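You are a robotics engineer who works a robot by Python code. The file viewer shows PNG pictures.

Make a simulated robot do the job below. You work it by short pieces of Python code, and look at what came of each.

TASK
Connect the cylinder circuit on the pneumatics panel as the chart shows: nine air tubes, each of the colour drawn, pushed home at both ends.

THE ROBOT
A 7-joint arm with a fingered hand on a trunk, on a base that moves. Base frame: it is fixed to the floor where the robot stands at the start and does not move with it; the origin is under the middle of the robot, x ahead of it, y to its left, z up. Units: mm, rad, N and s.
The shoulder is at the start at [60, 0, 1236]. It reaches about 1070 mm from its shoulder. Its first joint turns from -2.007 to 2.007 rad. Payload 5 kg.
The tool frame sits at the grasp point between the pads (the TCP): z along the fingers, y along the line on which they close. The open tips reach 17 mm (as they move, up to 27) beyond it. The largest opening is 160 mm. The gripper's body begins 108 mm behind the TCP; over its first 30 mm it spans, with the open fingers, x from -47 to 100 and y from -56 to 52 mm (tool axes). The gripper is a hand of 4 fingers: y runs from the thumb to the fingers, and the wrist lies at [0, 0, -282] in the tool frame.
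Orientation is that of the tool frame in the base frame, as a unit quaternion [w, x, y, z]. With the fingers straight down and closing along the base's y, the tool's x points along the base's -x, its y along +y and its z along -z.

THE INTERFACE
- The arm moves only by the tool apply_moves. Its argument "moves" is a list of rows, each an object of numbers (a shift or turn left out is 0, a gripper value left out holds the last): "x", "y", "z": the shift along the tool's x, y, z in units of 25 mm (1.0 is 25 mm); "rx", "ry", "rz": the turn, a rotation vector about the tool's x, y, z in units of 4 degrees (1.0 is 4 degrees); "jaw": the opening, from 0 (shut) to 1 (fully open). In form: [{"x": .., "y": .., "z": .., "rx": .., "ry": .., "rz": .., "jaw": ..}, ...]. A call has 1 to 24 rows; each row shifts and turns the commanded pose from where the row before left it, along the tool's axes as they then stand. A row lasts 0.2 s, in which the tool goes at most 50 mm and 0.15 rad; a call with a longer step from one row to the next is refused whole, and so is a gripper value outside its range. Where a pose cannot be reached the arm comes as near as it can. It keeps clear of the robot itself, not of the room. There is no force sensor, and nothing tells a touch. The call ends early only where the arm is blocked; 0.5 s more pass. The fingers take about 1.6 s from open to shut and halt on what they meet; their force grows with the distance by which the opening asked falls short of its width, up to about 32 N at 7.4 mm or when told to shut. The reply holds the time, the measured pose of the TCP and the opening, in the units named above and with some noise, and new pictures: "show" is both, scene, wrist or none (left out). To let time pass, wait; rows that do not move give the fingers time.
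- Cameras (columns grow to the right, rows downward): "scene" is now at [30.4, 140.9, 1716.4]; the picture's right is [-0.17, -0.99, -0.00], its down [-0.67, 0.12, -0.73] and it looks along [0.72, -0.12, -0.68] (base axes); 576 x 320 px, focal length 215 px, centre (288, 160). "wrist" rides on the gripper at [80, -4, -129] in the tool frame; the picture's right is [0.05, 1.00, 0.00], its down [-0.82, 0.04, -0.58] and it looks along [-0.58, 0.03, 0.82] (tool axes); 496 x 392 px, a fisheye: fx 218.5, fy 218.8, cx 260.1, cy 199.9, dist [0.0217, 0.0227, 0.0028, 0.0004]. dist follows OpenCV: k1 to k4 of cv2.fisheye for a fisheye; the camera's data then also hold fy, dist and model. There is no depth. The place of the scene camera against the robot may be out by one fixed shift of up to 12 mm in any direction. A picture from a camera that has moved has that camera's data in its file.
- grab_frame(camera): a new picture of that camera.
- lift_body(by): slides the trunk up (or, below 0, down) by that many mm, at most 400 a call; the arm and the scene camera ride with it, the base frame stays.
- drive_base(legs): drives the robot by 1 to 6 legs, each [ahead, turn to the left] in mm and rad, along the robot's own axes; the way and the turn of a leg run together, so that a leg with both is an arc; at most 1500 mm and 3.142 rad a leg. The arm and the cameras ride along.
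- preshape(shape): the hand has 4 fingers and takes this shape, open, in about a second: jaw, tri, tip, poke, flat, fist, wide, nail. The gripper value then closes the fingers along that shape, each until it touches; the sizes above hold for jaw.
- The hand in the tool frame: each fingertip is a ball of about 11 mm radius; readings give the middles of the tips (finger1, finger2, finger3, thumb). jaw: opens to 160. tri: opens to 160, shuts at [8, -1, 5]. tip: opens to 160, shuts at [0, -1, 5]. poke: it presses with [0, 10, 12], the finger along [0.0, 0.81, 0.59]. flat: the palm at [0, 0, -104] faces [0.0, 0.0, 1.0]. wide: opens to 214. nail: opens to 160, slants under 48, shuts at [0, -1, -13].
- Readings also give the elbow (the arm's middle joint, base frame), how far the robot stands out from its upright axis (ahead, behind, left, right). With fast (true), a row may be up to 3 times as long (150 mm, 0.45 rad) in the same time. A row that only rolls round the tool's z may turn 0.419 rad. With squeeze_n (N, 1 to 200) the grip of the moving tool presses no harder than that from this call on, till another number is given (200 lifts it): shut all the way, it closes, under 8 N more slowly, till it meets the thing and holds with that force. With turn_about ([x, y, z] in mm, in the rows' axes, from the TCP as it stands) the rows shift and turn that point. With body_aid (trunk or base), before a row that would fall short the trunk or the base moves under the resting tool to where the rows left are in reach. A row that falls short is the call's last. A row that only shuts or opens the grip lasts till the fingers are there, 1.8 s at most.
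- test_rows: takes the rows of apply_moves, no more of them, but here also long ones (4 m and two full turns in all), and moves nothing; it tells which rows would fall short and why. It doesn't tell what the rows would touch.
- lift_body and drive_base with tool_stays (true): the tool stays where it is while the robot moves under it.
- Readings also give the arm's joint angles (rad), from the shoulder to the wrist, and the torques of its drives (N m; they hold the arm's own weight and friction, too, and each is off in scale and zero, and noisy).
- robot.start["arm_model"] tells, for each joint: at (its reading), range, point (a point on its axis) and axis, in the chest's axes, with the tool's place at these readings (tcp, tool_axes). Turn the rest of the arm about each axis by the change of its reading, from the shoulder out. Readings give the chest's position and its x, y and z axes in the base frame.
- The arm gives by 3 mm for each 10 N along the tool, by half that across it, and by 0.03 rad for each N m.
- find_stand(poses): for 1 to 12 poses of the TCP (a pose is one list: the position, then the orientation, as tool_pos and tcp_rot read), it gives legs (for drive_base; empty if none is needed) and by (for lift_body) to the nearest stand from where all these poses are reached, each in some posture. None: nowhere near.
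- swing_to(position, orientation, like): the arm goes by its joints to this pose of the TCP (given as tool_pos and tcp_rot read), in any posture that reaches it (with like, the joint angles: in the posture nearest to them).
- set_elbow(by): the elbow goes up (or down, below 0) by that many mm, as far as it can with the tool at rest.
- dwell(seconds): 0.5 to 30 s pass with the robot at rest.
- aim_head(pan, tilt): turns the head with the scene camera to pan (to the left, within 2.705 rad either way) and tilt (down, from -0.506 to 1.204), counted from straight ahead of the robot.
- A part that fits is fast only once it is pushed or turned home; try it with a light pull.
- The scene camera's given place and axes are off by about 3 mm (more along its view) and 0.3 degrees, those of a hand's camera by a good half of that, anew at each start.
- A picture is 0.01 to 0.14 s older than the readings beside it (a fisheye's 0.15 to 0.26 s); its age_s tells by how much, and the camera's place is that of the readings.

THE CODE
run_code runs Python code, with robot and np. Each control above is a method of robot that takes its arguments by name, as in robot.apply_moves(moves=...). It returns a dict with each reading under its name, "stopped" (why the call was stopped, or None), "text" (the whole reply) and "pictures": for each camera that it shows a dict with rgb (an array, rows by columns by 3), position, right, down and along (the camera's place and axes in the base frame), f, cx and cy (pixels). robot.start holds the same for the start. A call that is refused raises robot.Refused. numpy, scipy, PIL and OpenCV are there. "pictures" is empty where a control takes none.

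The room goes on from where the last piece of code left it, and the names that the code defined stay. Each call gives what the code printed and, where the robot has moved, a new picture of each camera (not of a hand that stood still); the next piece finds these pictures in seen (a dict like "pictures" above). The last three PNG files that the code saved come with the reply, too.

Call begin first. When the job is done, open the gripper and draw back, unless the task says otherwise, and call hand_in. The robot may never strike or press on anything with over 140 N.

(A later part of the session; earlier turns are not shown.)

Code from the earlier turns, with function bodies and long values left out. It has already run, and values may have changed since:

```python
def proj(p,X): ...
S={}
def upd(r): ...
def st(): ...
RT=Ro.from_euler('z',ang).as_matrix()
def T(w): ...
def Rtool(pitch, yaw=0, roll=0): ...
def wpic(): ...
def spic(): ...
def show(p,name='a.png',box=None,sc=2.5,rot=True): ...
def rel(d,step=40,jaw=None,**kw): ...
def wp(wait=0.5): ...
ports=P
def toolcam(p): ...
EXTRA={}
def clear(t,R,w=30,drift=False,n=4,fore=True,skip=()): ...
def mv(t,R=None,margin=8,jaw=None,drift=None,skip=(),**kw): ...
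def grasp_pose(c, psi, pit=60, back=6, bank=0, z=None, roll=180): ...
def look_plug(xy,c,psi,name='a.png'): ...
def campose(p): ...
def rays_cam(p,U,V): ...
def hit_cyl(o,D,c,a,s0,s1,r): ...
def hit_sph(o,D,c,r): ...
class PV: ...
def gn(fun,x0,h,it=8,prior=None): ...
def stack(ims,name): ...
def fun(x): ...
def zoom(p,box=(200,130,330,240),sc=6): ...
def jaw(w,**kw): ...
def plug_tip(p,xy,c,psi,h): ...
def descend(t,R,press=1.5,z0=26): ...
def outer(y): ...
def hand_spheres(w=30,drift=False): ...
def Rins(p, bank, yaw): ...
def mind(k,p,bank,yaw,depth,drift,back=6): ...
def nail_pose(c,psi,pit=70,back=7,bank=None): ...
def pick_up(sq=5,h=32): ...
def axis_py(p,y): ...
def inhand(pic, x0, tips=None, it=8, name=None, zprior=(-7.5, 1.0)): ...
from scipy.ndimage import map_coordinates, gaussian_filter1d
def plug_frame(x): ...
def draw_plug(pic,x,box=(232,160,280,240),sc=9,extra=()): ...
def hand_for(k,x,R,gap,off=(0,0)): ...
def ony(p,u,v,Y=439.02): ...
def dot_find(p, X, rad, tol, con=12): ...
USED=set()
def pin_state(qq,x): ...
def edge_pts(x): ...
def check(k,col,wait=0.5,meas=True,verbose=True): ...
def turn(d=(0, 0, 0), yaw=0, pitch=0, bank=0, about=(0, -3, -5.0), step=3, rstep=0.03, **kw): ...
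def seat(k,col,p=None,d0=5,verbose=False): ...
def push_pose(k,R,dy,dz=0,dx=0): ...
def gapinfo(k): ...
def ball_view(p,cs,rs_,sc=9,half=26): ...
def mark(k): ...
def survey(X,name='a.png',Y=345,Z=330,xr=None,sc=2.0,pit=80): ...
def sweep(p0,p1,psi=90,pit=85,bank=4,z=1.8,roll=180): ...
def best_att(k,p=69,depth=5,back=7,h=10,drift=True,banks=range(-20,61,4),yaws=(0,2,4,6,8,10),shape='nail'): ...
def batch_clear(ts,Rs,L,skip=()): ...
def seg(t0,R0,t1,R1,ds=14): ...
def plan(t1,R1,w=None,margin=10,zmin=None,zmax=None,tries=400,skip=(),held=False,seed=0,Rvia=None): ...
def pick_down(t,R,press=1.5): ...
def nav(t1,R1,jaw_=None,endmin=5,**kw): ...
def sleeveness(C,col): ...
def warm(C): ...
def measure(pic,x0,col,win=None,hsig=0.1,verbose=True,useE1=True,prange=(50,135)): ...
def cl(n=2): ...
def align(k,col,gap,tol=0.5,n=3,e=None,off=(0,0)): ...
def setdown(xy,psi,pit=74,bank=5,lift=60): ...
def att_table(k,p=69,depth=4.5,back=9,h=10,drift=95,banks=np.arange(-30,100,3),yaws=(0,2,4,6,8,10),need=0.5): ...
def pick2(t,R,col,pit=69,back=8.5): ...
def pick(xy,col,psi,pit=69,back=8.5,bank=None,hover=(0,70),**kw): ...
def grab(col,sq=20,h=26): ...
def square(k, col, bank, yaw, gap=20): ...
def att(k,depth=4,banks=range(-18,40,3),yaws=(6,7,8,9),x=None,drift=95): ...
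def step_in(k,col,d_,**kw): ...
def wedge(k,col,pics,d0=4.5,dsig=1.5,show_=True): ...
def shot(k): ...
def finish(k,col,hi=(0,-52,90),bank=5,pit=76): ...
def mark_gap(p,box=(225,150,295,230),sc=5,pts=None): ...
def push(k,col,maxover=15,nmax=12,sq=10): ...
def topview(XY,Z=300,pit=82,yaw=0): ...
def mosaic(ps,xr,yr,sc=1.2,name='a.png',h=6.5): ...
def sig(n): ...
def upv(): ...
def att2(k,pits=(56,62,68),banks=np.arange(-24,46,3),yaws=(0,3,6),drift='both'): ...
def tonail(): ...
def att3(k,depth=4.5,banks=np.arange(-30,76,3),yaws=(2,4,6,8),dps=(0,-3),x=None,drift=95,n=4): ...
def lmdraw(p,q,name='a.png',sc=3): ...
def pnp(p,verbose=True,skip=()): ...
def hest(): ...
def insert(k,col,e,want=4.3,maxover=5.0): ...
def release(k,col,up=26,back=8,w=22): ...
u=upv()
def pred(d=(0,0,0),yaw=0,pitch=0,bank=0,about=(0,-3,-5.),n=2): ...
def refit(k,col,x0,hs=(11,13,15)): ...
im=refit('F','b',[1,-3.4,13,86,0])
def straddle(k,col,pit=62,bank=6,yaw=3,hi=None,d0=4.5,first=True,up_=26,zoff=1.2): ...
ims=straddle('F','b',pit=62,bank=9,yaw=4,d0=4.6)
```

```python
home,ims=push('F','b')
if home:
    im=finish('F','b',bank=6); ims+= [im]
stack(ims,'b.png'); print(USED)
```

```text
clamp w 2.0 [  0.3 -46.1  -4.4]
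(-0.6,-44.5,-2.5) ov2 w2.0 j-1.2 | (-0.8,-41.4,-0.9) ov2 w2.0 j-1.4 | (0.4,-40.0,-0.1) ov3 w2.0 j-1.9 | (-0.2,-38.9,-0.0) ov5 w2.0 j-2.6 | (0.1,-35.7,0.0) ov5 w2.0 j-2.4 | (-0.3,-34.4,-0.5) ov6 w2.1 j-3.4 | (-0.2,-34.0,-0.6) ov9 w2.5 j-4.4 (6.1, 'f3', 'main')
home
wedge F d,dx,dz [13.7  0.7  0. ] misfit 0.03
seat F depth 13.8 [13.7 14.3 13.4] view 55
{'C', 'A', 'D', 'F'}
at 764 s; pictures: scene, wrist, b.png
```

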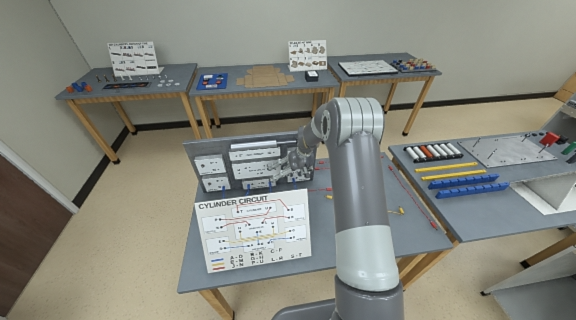

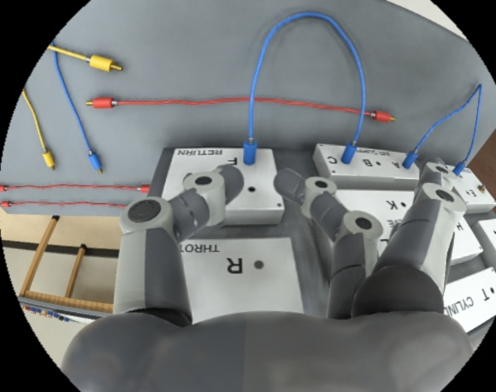

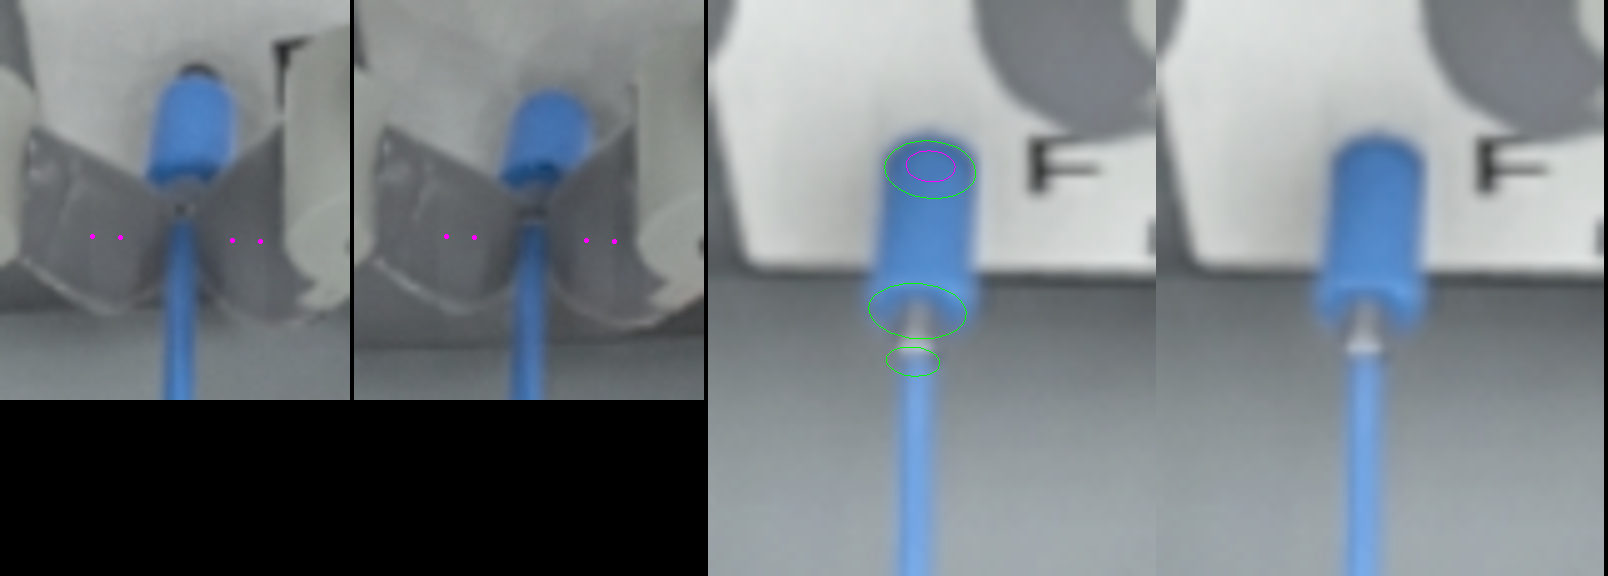

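```python
def mark(k):
    USED.add(k); EXTRA['plug'+k]=(np.array([ports[k]+[0,-y,0] for y in(4,10,16,23)]),6.5); EXTRA['fer'+k]=(np.array([ports[k]+[0,-y,0] for y in(28,31.5)]),3.6)
for k in list(USED): mark(k)
def waist(pic,x,col):
    tc=toolcam(pic); I=pic['rgb'].astype(float); c,a,n=plug_frame(x); uv0=proj(tc,c+a*8-n*6); uv1=proj(tc,c-a*12-n*6); dr=uv0-uv1; dr/=np.linalg.norm(dr); lat=np.array([dr[1],-dr[0]]); tt=np.arange(-12,12.01,0.1); ws=[]
    for s in np.linspace(0,1,14):
        UV=uv0+(uv1-uv0)*s+tt[:,None]*lat; C=np.stack([map_coordinates(I[...,k],[UV[:,1],UV[:,0]],order=3,mode='nearest') for k in range(3)],-1); F=sleeveness(C,col)
        ws.append((F>0.5*F[90:150].max()).sum()*0.1)
    return np.sort(ws)[1]/1.56
def hest(pic,x,col):
    f=S['r']['fingertips']; g=waist(pic,x,col); h=9.7+1.3*(7.3-g)+((f[1][2]+f[3][2])/2+13); print('waist',round(g,1),'h',round(h,1),'width',S['r']['width']); return h
nav([600,330,230],Rtool(82,0,180)); tonail()
for x in ([9,-3.3,11,70,0],[6,-3.3,12,75,0]):
    att3('B',x=np.array(x,float),banks=np.arange(-24,30,2),yaws=(5,7,9),dps=(0,))
    att3('K',x=np.array(x,float),yaws=(4,6,8,10),dps=(0,))
att2('B',pits=(62,68))
```

```text
B dp 0 yaw 5 [(-6, 1.4), (-8, 1.3), (-4, 0.8), (-10, 0.7)] [(1.4, 'f3', 'air'), (2.1, 'f2', 'ferA')]
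B dp 0 yaw 7 [(-8, 3.0), (-10, 2.3), (-12, 1.8), (-14, 1.5)] [(3.0, 'f2', 'ferA'), (3.1, 'th', 'plugC')]
B dp 0 yaw 9 [(-10, 4.1), (-12, 3.6), (-14, 3.3), (-16, 2.6)] [(4.1, 'f2', 'ferA'), (4.1, 'th', 'plugC')]
K dp 0 yaw 4 [(69, 0.8), (66, 0.1), (72, -0.6), (75, -1.7)] [(0.8, 'f3', 'cyl'), (1.8, 'f3', 'main')]
K dp 0 yaw 6 [(69, 2.6), (66, 1.4), (72, 1.3), (75, 0.3)] [(2.6, 'f3', 'cyl'), (2.9, 'f3', 'main')]
K dp 0 yaw 8 [(69, 4.6), (72, 3.9), (66, 3.3), (-24, 2.6)] [(4.6, 'f3', 'main'), (5.0, 'f3', 'cyl')]
K dp 0 yaw 10 [(69, 6.6), (-24, 5.8), (66, 5.6), (-27, 4.9)] [(6.6, 'f3', 'main'), (7.7, 'f3', 'cyl')]
B dp 0 yaw 5 [(-10, -0.8), (-12, -0.9), (-8, -1.1), (-14, -1.3)] [(-0.8, 'f3', 'air'), (-0.3, 'f2', 'plugA')]
B dp 0 yaw 7 [(-10, 1.2), (-8, 1.2), (-6, 1.0), (-12, 0.9)] [(1.2, 'f3', 'air'), (1.5, 'f2', 'ferA')]
B dp 0 yaw 9 [(-8, 3.4), (-10, 3.0), (-12, 2.4), (-14, 2.0)] [(3.4, 'f3', 'air'), (3.5, 'th', 'plugC')]
K dp 0 yaw 4 [(69, 0.7), (72, -0.8), (66, -1.1), (75, -2.1)] [(0.7, 'f3', 'main'), (0.8, 'f3', 'cyl')]
K dp 0 yaw 6 [(69, 1.4), (72, 0.5), (66, -0.3), (75, -0.7)] [(1.4, 'f3', 'main'), (2.0, 'f3', 'cyl')]
K dp 0 yaw 8 [(69, 2.8), (72, 2.6), (75, 1.6), (66, 1.4)] [(2.8, 'f3', 'main'), (3.9, 'f3', 'cyl')]
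K dp 0 yaw 10 [(69, 4.7), (72, 4.6), (66, 3.5), (-24, 2.5)] [(4.7, 'f3', 'main'), (6.4, 'f3', 'cyl')]
B pit 62 yaw 0 [(-9, 1.4), (-6, 1.3), (-12, 1.3), (-3, 0.9), (-15, 0.9)]
B pit 62 yaw 3 [(-9, 5.1), (-6, 5.0), (-12, 5.0), (-3, 4.7), (-15, 4.7)]
B pit 62 yaw 6 [(-9, 9.3), (-6, 9.2), (-12, 9.2), (-3, 9.0), (0, 8.6)]
B pit 68 yaw 0 [(-9, 0.4), (-12, 0.2), (-6, -0.1), (-15, -0.3), (-3, -0.7)]
B pit 68 yaw 3 [(-6, 4.0), (-9, 4.0), (-3, 3.8), (-12, 3.7), (0, 3.3)]
B pit 68 yaw 6 [(-6, 8.1), (-9, 8.1), (-3, 8.0), (-12, 7.9), (0, 7.6)]
at 769 s; pictures: scene, wrist
```

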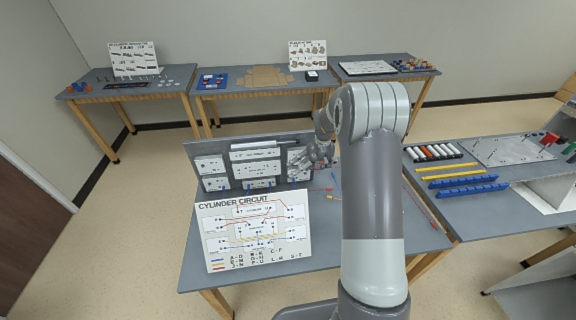

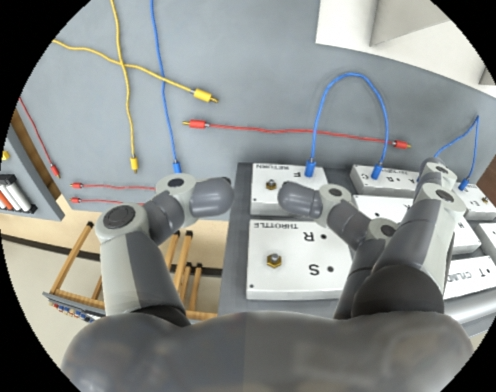

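```python
nav([740,200,200],Rtool(78,-90,180)); nav([765,120,120],Rtool(72,-175,180)); st()
pick((765,98),'b',-90,pit=68,back=9); stack([S['im']],'b.png'); st()
```

```text
time 776.2 | tool_pos [1447.1, -67.6, 920.4] | tcp_rot [0.129, 0.57, 0.806, -0.093] | width 22.7 | joint angles [-0.182, 0.988, -0.855, 1.78, 0.297, 1.176, 0.223] | elbow [1193.8, -202.7, 1426.1] | robot x, y, heading [1322.7, -581.2, 1.812] | stands out [621.0, 302.0, 345.0, 391.0] | trunk travel left (down, up) [-844.0, 146.0] | 
plug [761.1  95.8] -89.2 29.3 14.4
down [-0.7  0.8  0.3] [-1.5 -0.5  0.6] [-3.39, -24.38, -9.48, -3.98, 0.15, -0.87, -0.06]
plug in hand [ 8.2 -1.7  9.  67.9  0.4] res [ 0.1 -0.2 -1.3  0.9] w 4.8 20.6
time 782.3 | tool_pos [1448.4, -86.9, 802.6] | tcp_rot [0.174, 0.602, 0.775, -0.085] | width 22.9 | joint angles [-0.175, 1.241, -0.778, 1.723, 0.463, 1.026, 0.37] | elbow [1179.9, -168.1, 1334.2] | robot x, y, heading [1322.7, -581.2, 1.812] | stands out [620.0, 302.0, 345.0, 383.0] | trunk travel left (down, up) [-844.0, 146.0] |
at 782 s; pictures: scene, wrist, a.png, b.png
```

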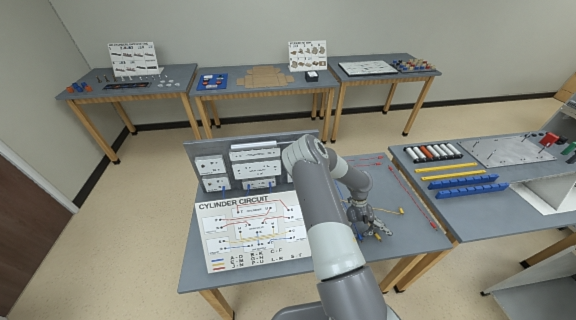

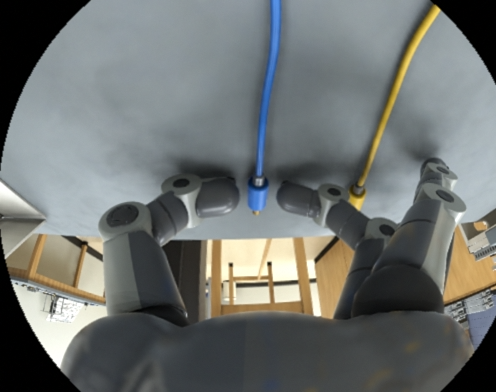

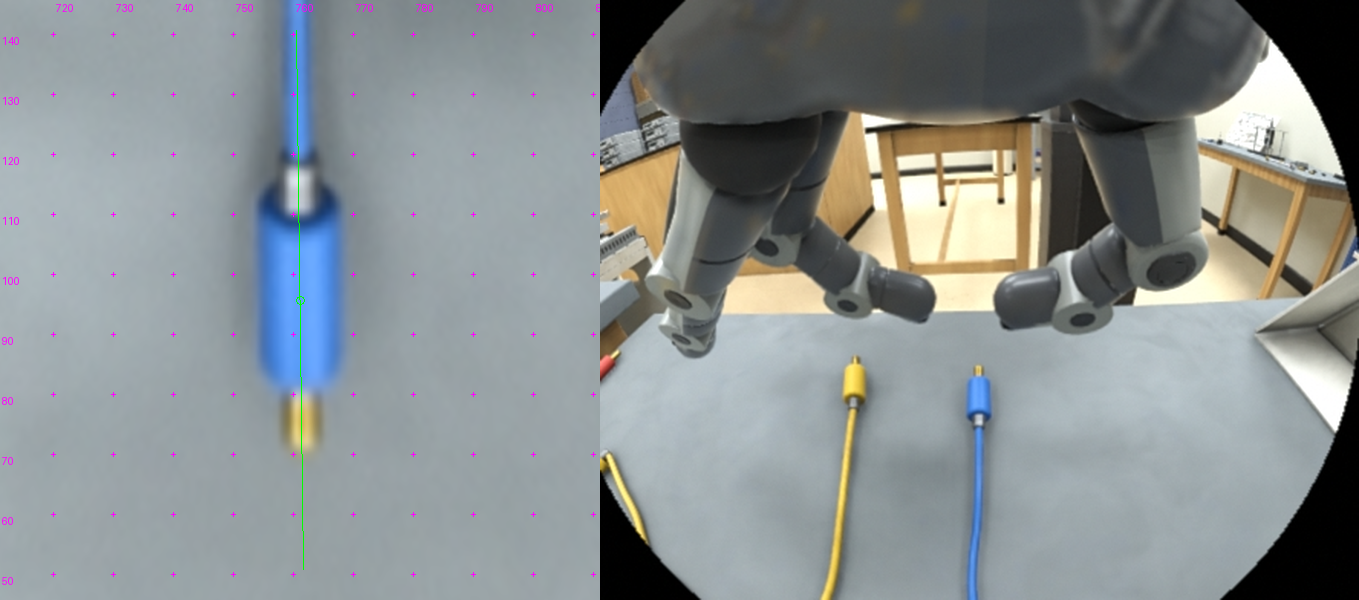

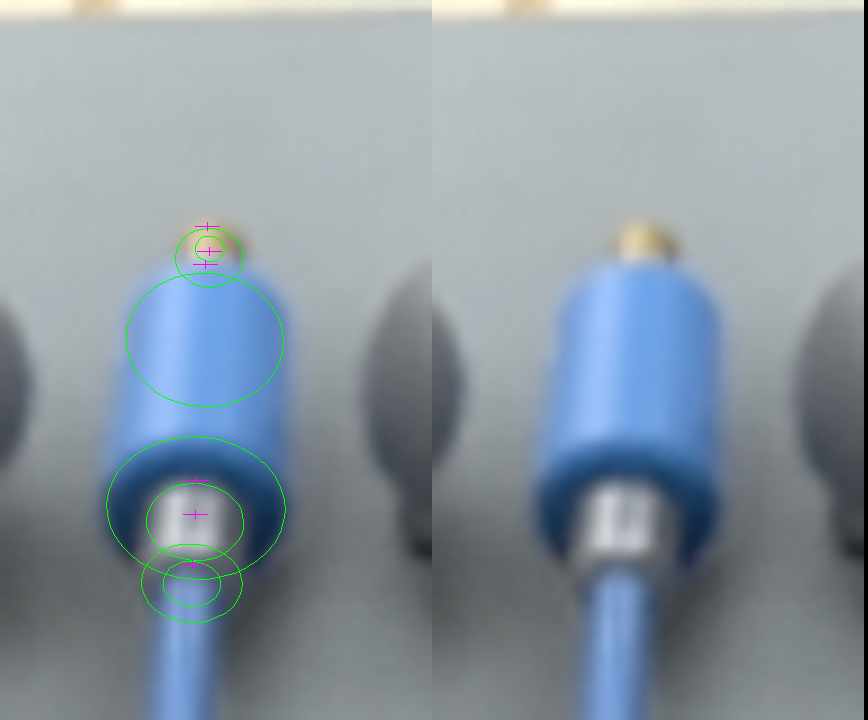

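```python
im=grab('b',sq=18); p=wpic(); hest(p,S['x'],'b'); ims=[im]
mv([760,20,60],step=15,skip=('table',)); mv([760,-30,160],step=20)
p=wp(); show(p,'a.png',sc=2); x,im=measure(p,S['x'],'b'); hest(p,x,'b'); stack(ims+[im],'b.png')
```

```text
(783.8, 7.5, [[30, 118, -8], [0, 12, -11], [-29, 113, -7], [0, -18, -15]])
(786.2, 5.8, [[30, 110, -4], [0, 12, -11], [-30, 110, -3], [0, -18, -14]])
(788.0, 5.8, [[30, 95, 4], [0, 12, -12], [-30, 95, 6], [0, -18, -14]])
plug in hand [ 9.3 -3.7 10.  69.1  0.9] res [ 0.2 -0.3 -1.7  1.2] w 5.1 21.6
waist 8.3 h 8.9 width 5.8
plug in hand [ 8.9 -3.7 10.  69.2  0.8] res [ 0.2 -0.4 -1.9  1.4] w 11.9 19.4
waist 7.9 h 9.9 width 5.1
at 792 s; pictures: scene, wrist, a.png, b.png
```

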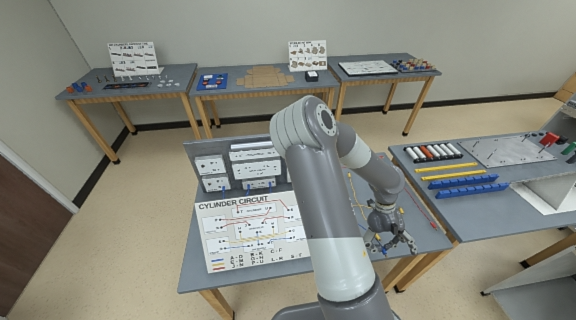

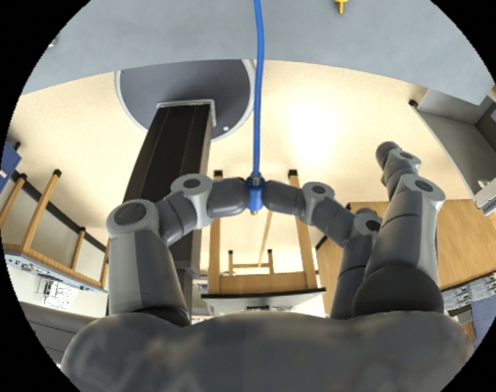

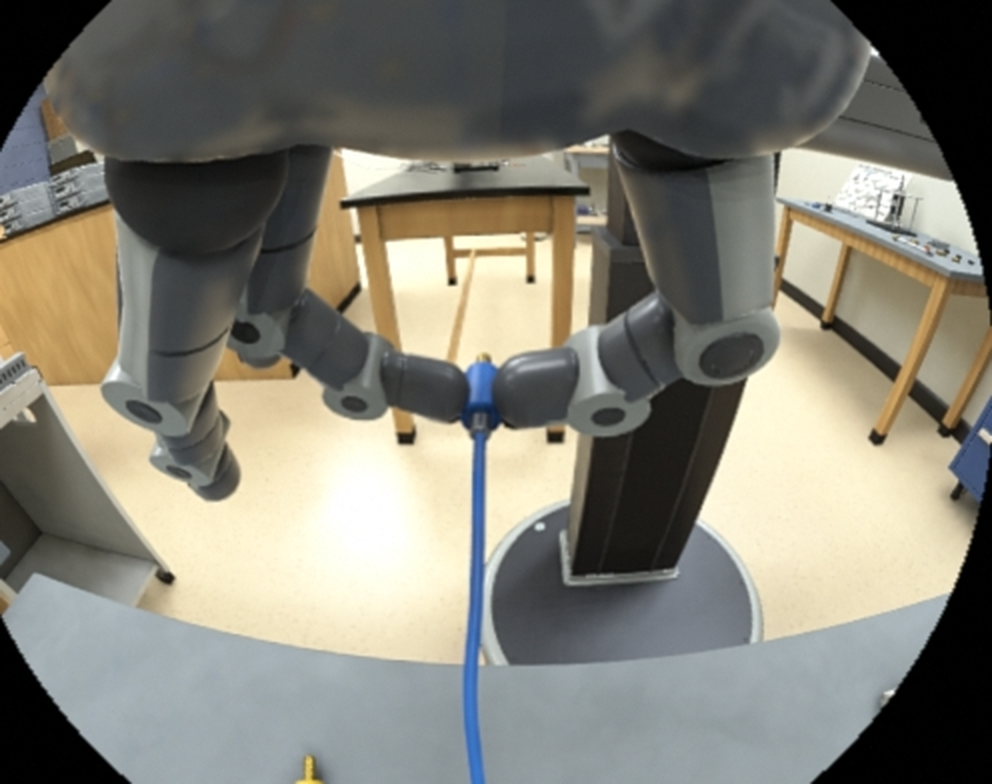

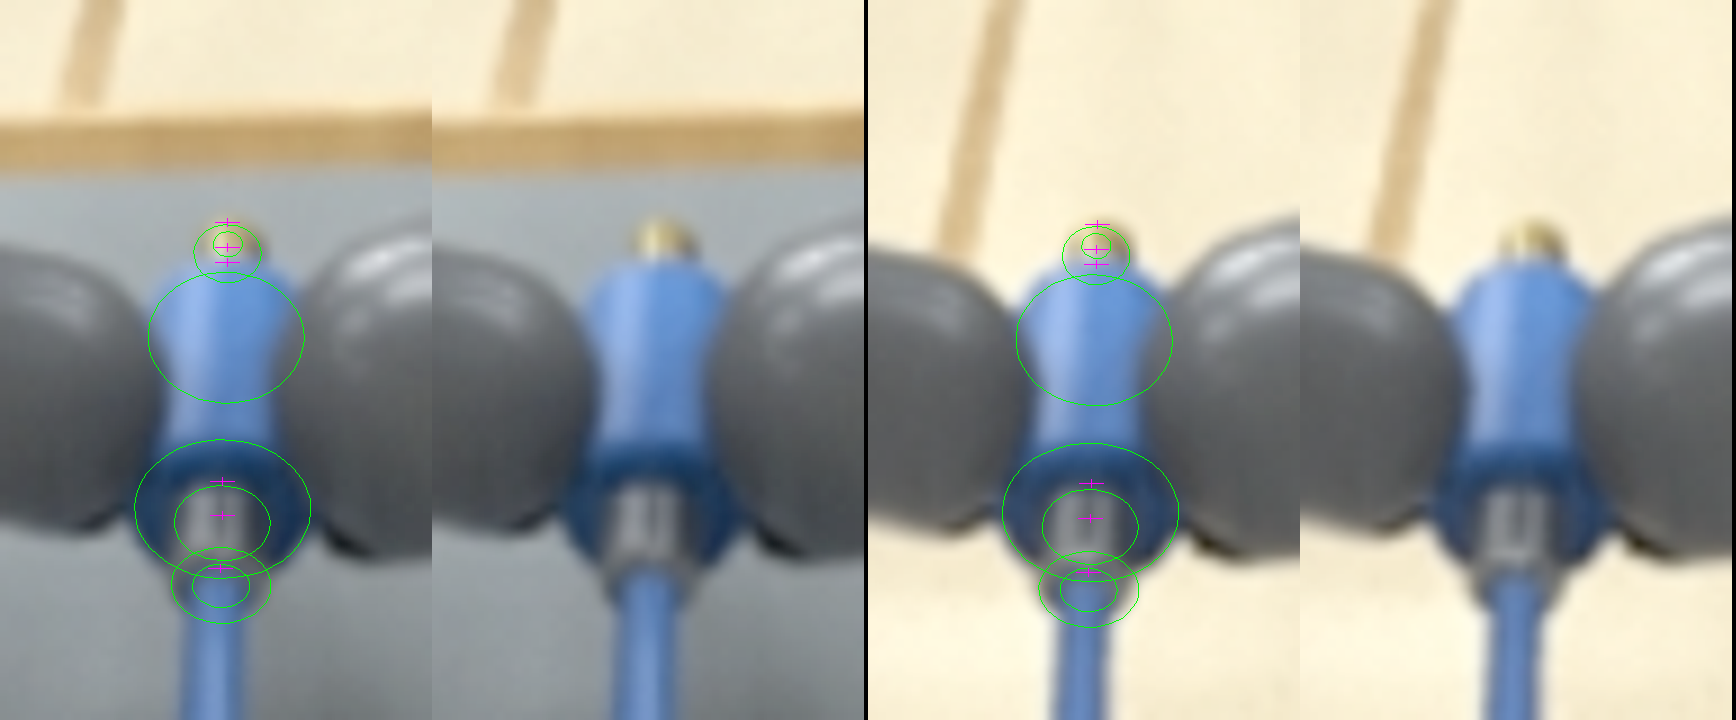

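```python
mv([745,10,300],step=20); mv([720,110,440],step=20)
show(spic(),'c.png',sc=2,rot=False)
nav([690,200,445],Rtool(69,-90,180),step=20,rstep=0.08); nav([690,300,445],Rtool(69,-10,180),step=20,rstep=0.08)
p=wp(1.0); show(p,'a.png',sc=2); x,im=measure(p,S['x'],'b'); hest(p,x,'b'); stack([im],'b.png'); st()
```

```text
plug in hand [ 3.1 -3.4 10.  87.2 -0.7] res [-0.2  1.1 -1.2  0.6] w 8.7 18.1
waist 7.7 h 10.2 width 4.0
time 807.4 | tool_pos [1329.7, 87.8, 1243.6] | tcp_rot [-0.121, 0.722, -0.668, -0.136] | width 4.0 | joint angles [-0.187, 0.269, -0.593, 1.686, 0.01, 1.035, -2.185] | elbow [1269.1, -392.8, 1602.5] | robot x, y, heading [1322.7, -581.2, 1.812] | stands out [706.0, 302.0, 345.0, 345.0] | trunk travel left (down, up) [-844.0, 146.0] |
at 808 s; pictures: scene, wrist, c.png, a.png, b.png
```

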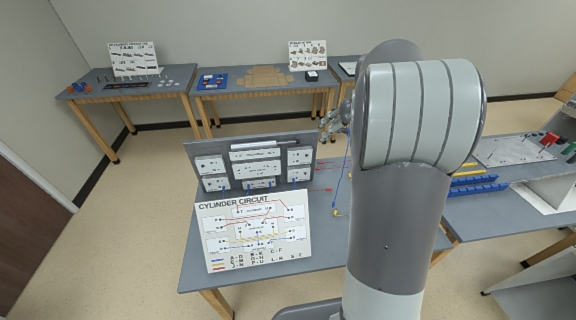

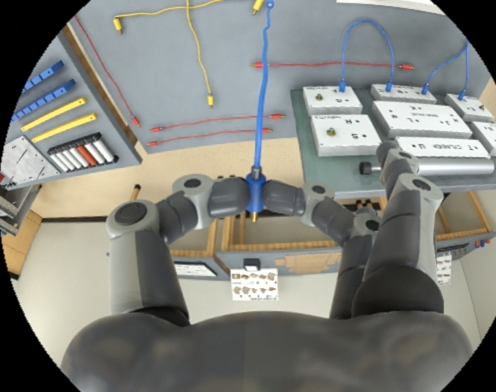

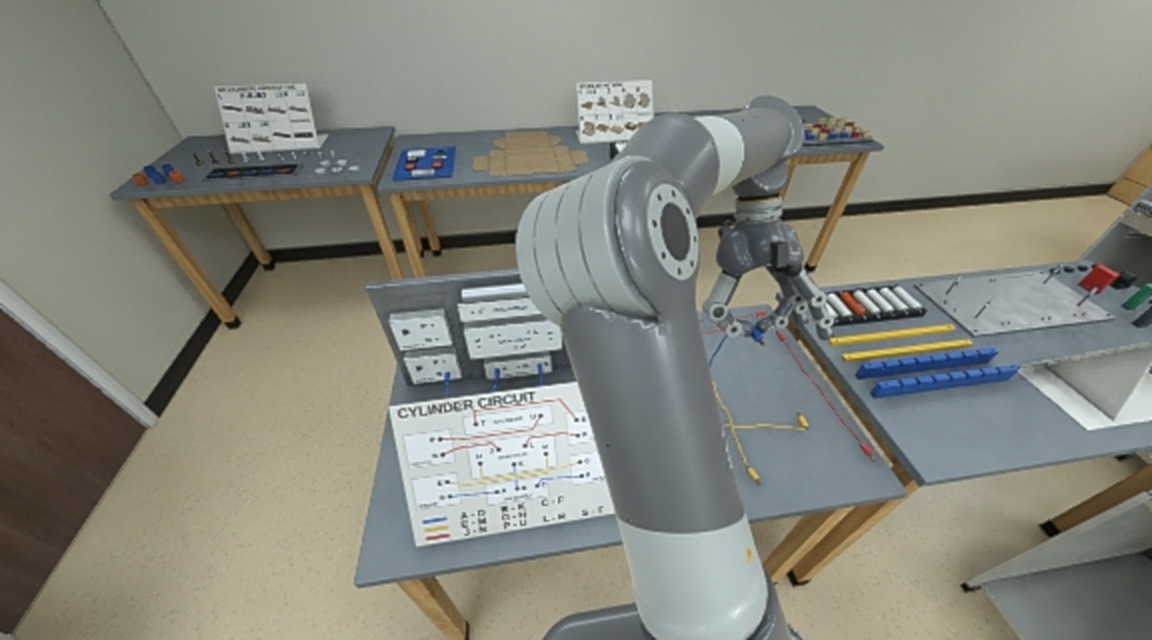

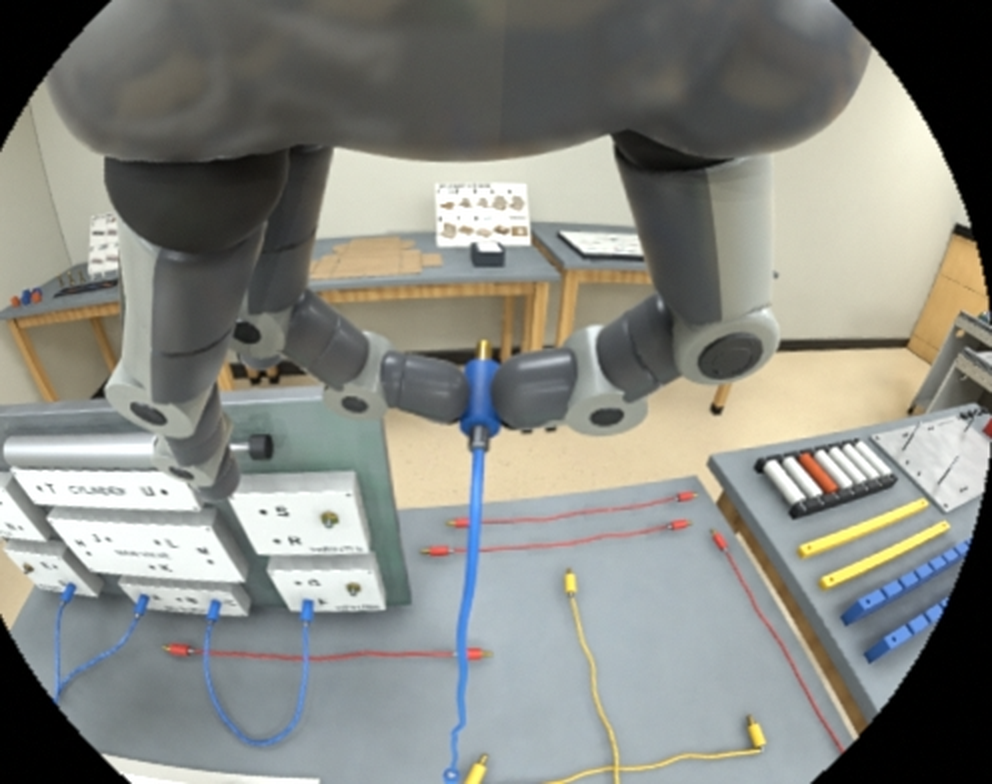

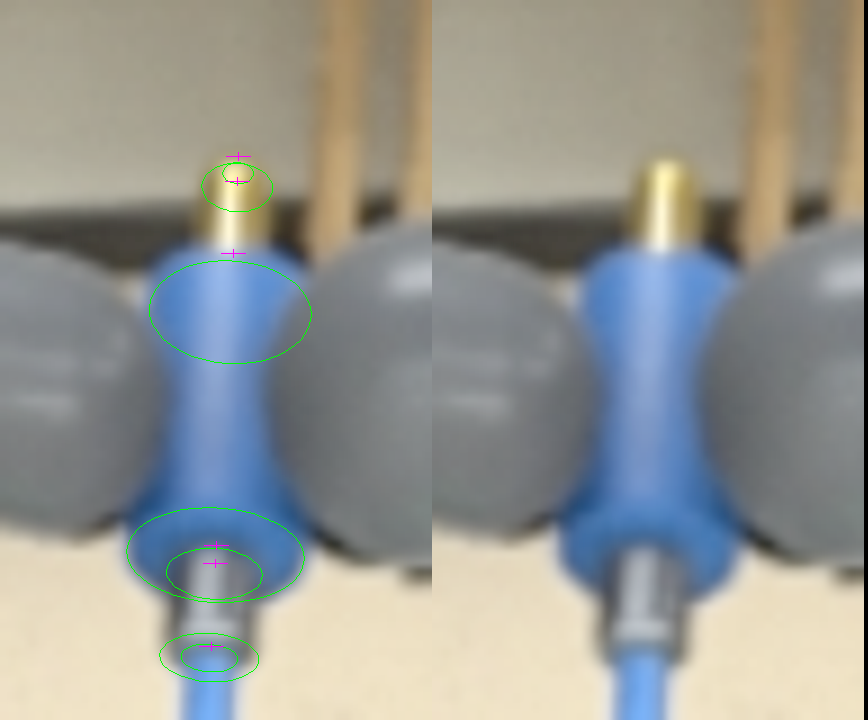

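```python
S['x']=x
mv([790,95,440],step=20); robot.dwell(seconds=1.5)
mv([785,100,400],step=10); mv([745,170,320],step=15); mv([700,260,190],step=15); mv([675,320,90],step=15)
p=wp(); show(p,'c.png',sc=2)
setdown((672,335),92,pit=80,bank=4,lift=70)
p=wp(); f=look_plug((672,335),'b',90)
```

```text
plug [673.9 345.6] 98.3 28.8 15.1
at 833 s; pictures: scene, wrist, c.png, a.png
```

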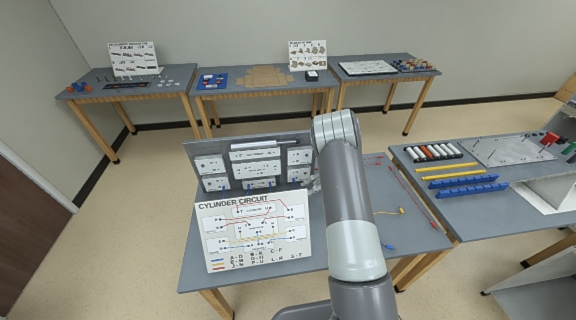

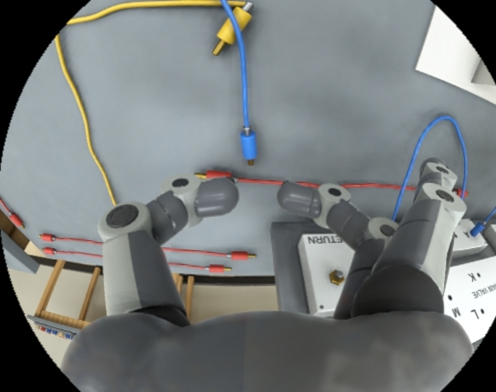

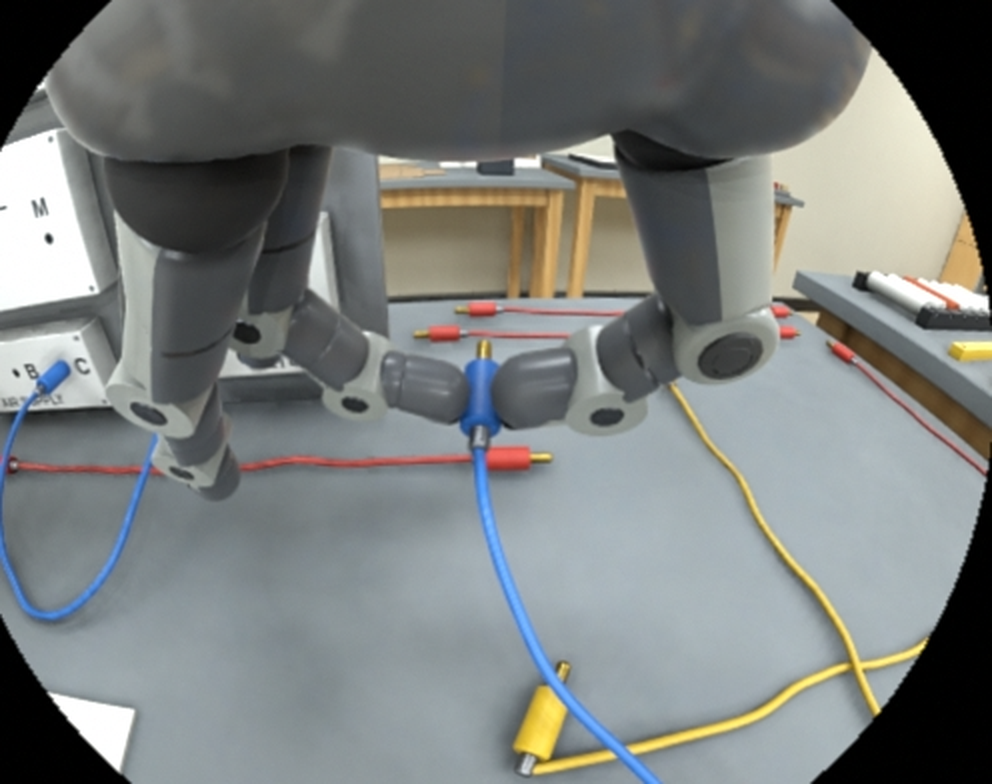

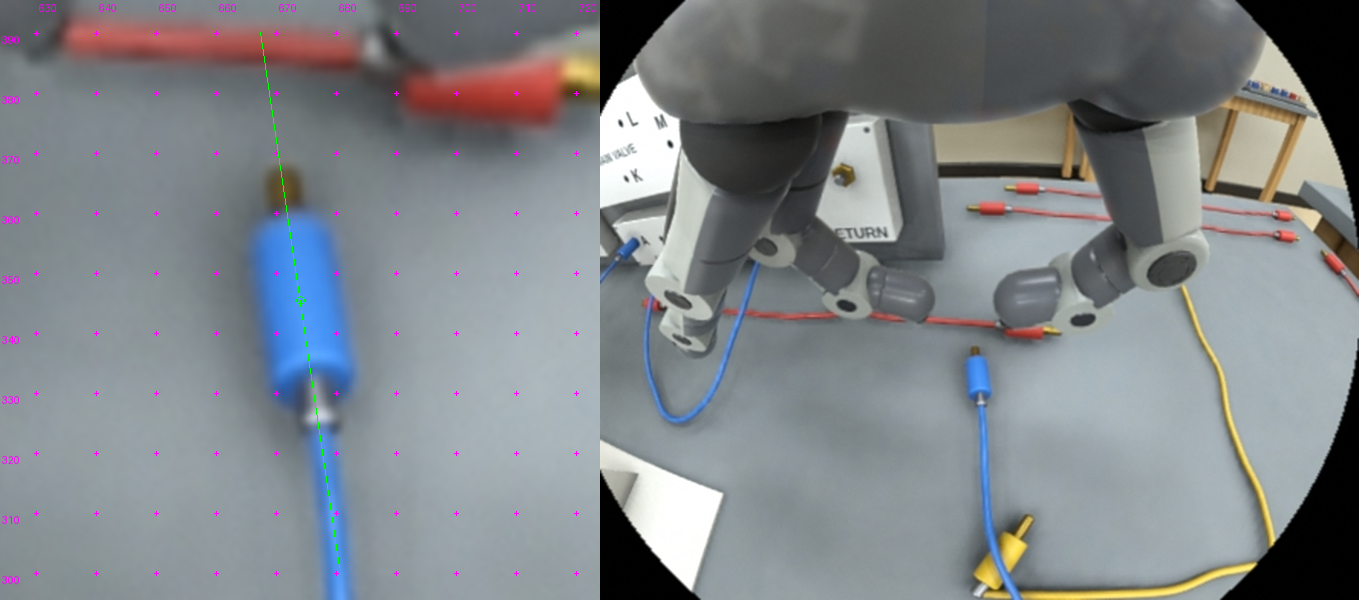

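```python
pick((674,345.6),'b',98,pit=67,back=9.5); i0=S['im']
im=grab('b',sq=24); p=wpic(); S['h']=hest(p,S['x'],'b'); stack([i0,im],'b.png')
```

```text
plug [673.4 346.2] 98.4 28.7 15.2
down [-1.   0.6  0.2] [-0.5  1.3  0.7] [-4.37, -27.58, 2.98, -5.96, 0.41, -0.11, 0.04]
plug in hand [ 9.5 -3.   9.  62.   1.7] res [ 0.   0.2 -1.9  1. ] w 0 22.5
(839.7, 8.4, [[31, 116, -8], [0, 13, -12], [-30, 113, -6], [0, -19, -14]])
(842.0, 8.2, [[30, 110, -3], [0, 14, -11], [-30, 110, -3], [0, -19, -14]])
(843.8, 6.5, [[30, 95, 5], [0, 12, -12], [-30, 95, 5], [0, -18, -14]])
plug in hand [11.1 -3.  10.  64.1 -0.3] res [ 0.1 -0.  -0.5  0.4] w 0 24.1
waist 8.9 h 7.4 width 6.5
at 844 s; pictures: scene, wrist, a.png, b.png
```

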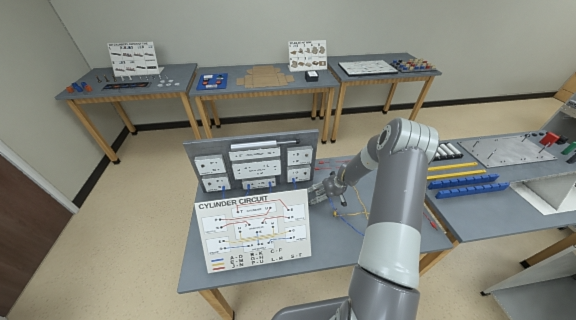

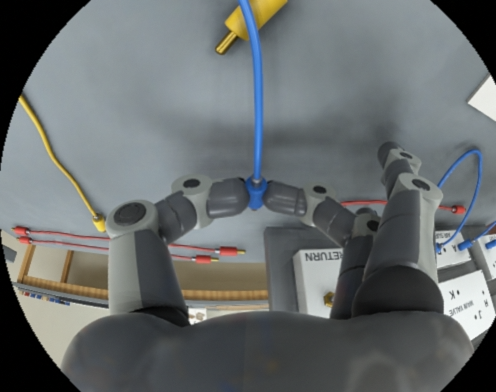

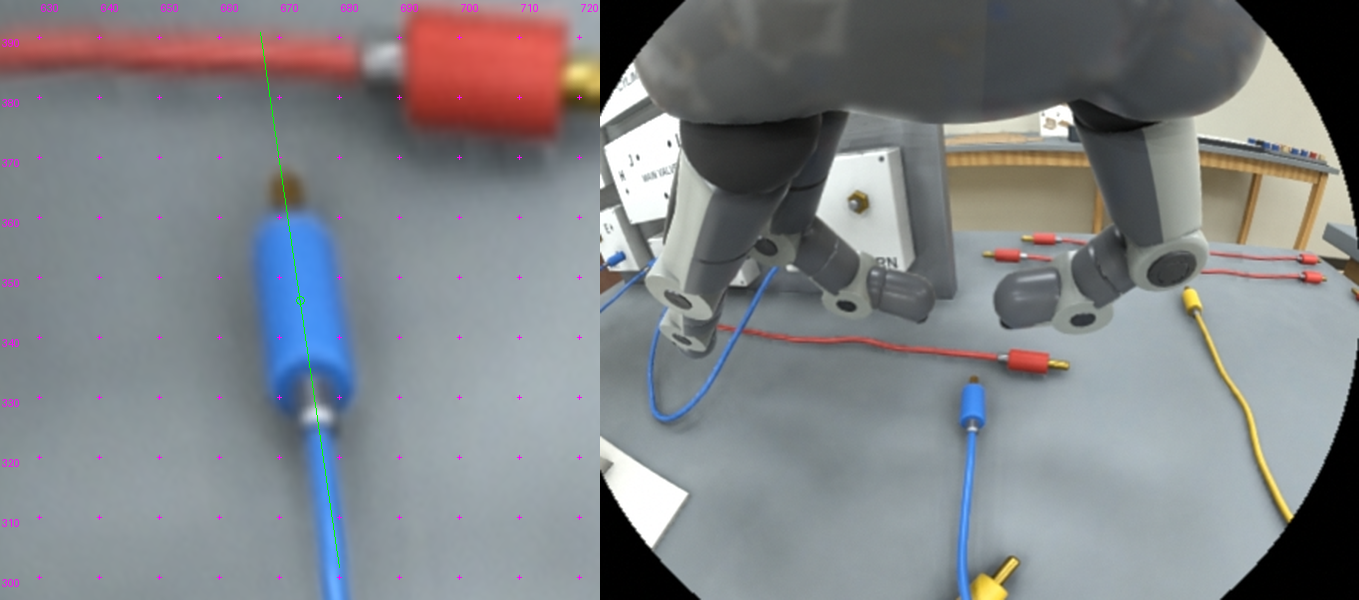

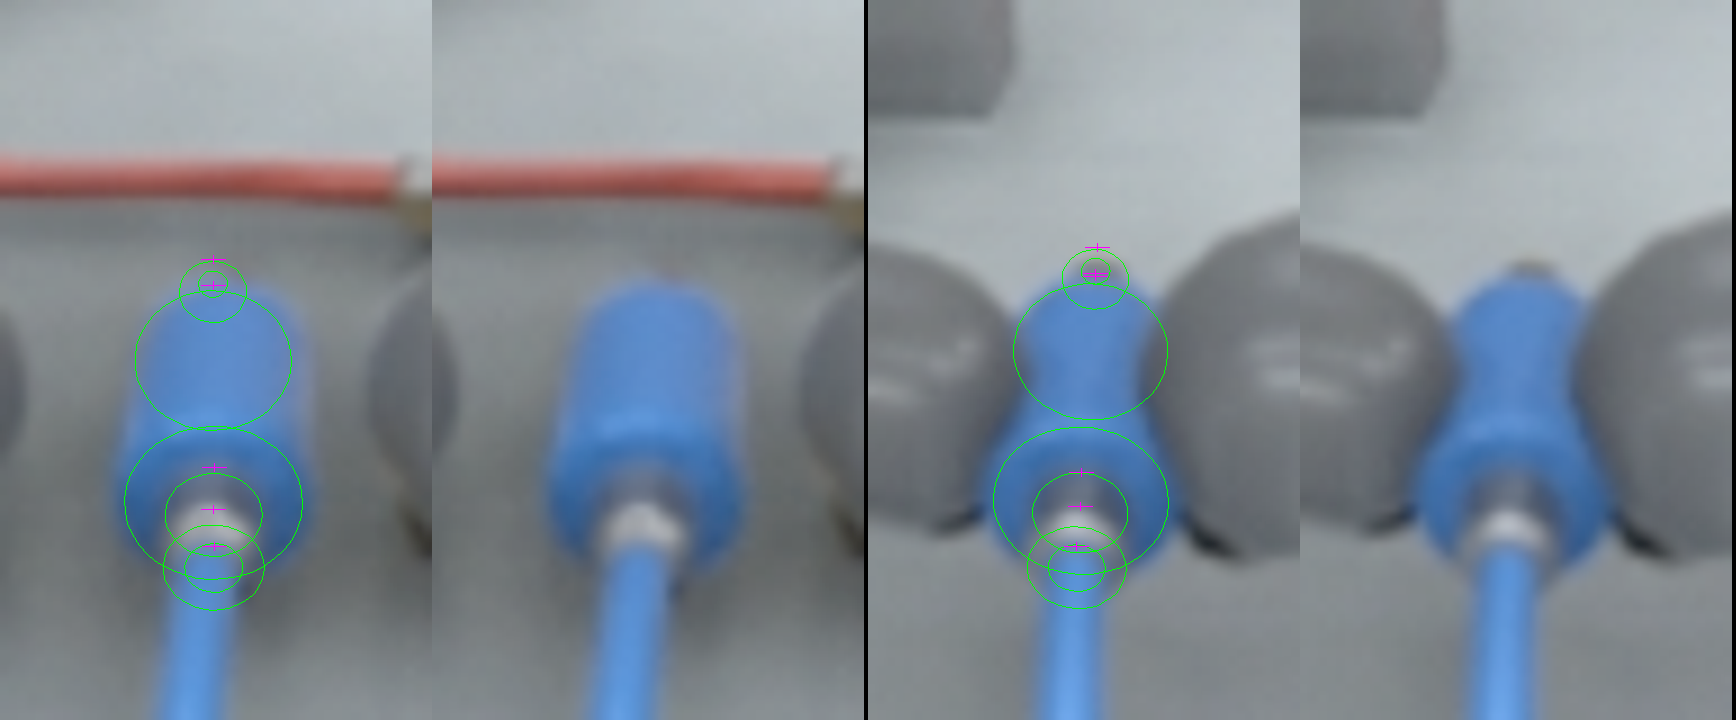

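```python
def meas(col,name=None,p=None,**kw):
    p=wp() if p is None else p; x,im=measure(p,S['x'],col,verbose=False,**kw); S['h']=hest(p,x,col); S['x'],im=measure(p,[x[0]+1.1*(S['h']-x[2]),x[1],S['h'],x[3],0],col,**kw); S['pic']=p
    return im
mv([670,340,200],step=15,skip=('table',))
nav([640,350,340],Rtool(65,10,180),step=15,held=True)
i0=meas('b'); show(S['pic'],'a.png',sc=2)
mv([520,365,250],Rtool(65,5,180),step=15); mv([420,365,170],step=15)
i1=meas('b'); show(S['pic'],'c.png',sc=2); stack([i0,i1],'b.png')
```

```text
waist 9.0 h 7.2 width 6.4
plug in hand [ 6.2 -3.1  7.2 63.5  0.2] res [-0.   0.3 -0.5  0.4] w 0 23.6
waist 8.7 h 7.7 width 6.2
plug in hand [ 6.4 -3.   7.7 64.1  0.2] res [ 0.1  0.  -1.8  1.1] w 0 24.0
at 856 s; pictures: scene, wrist, a.png, c.png, b.png
```

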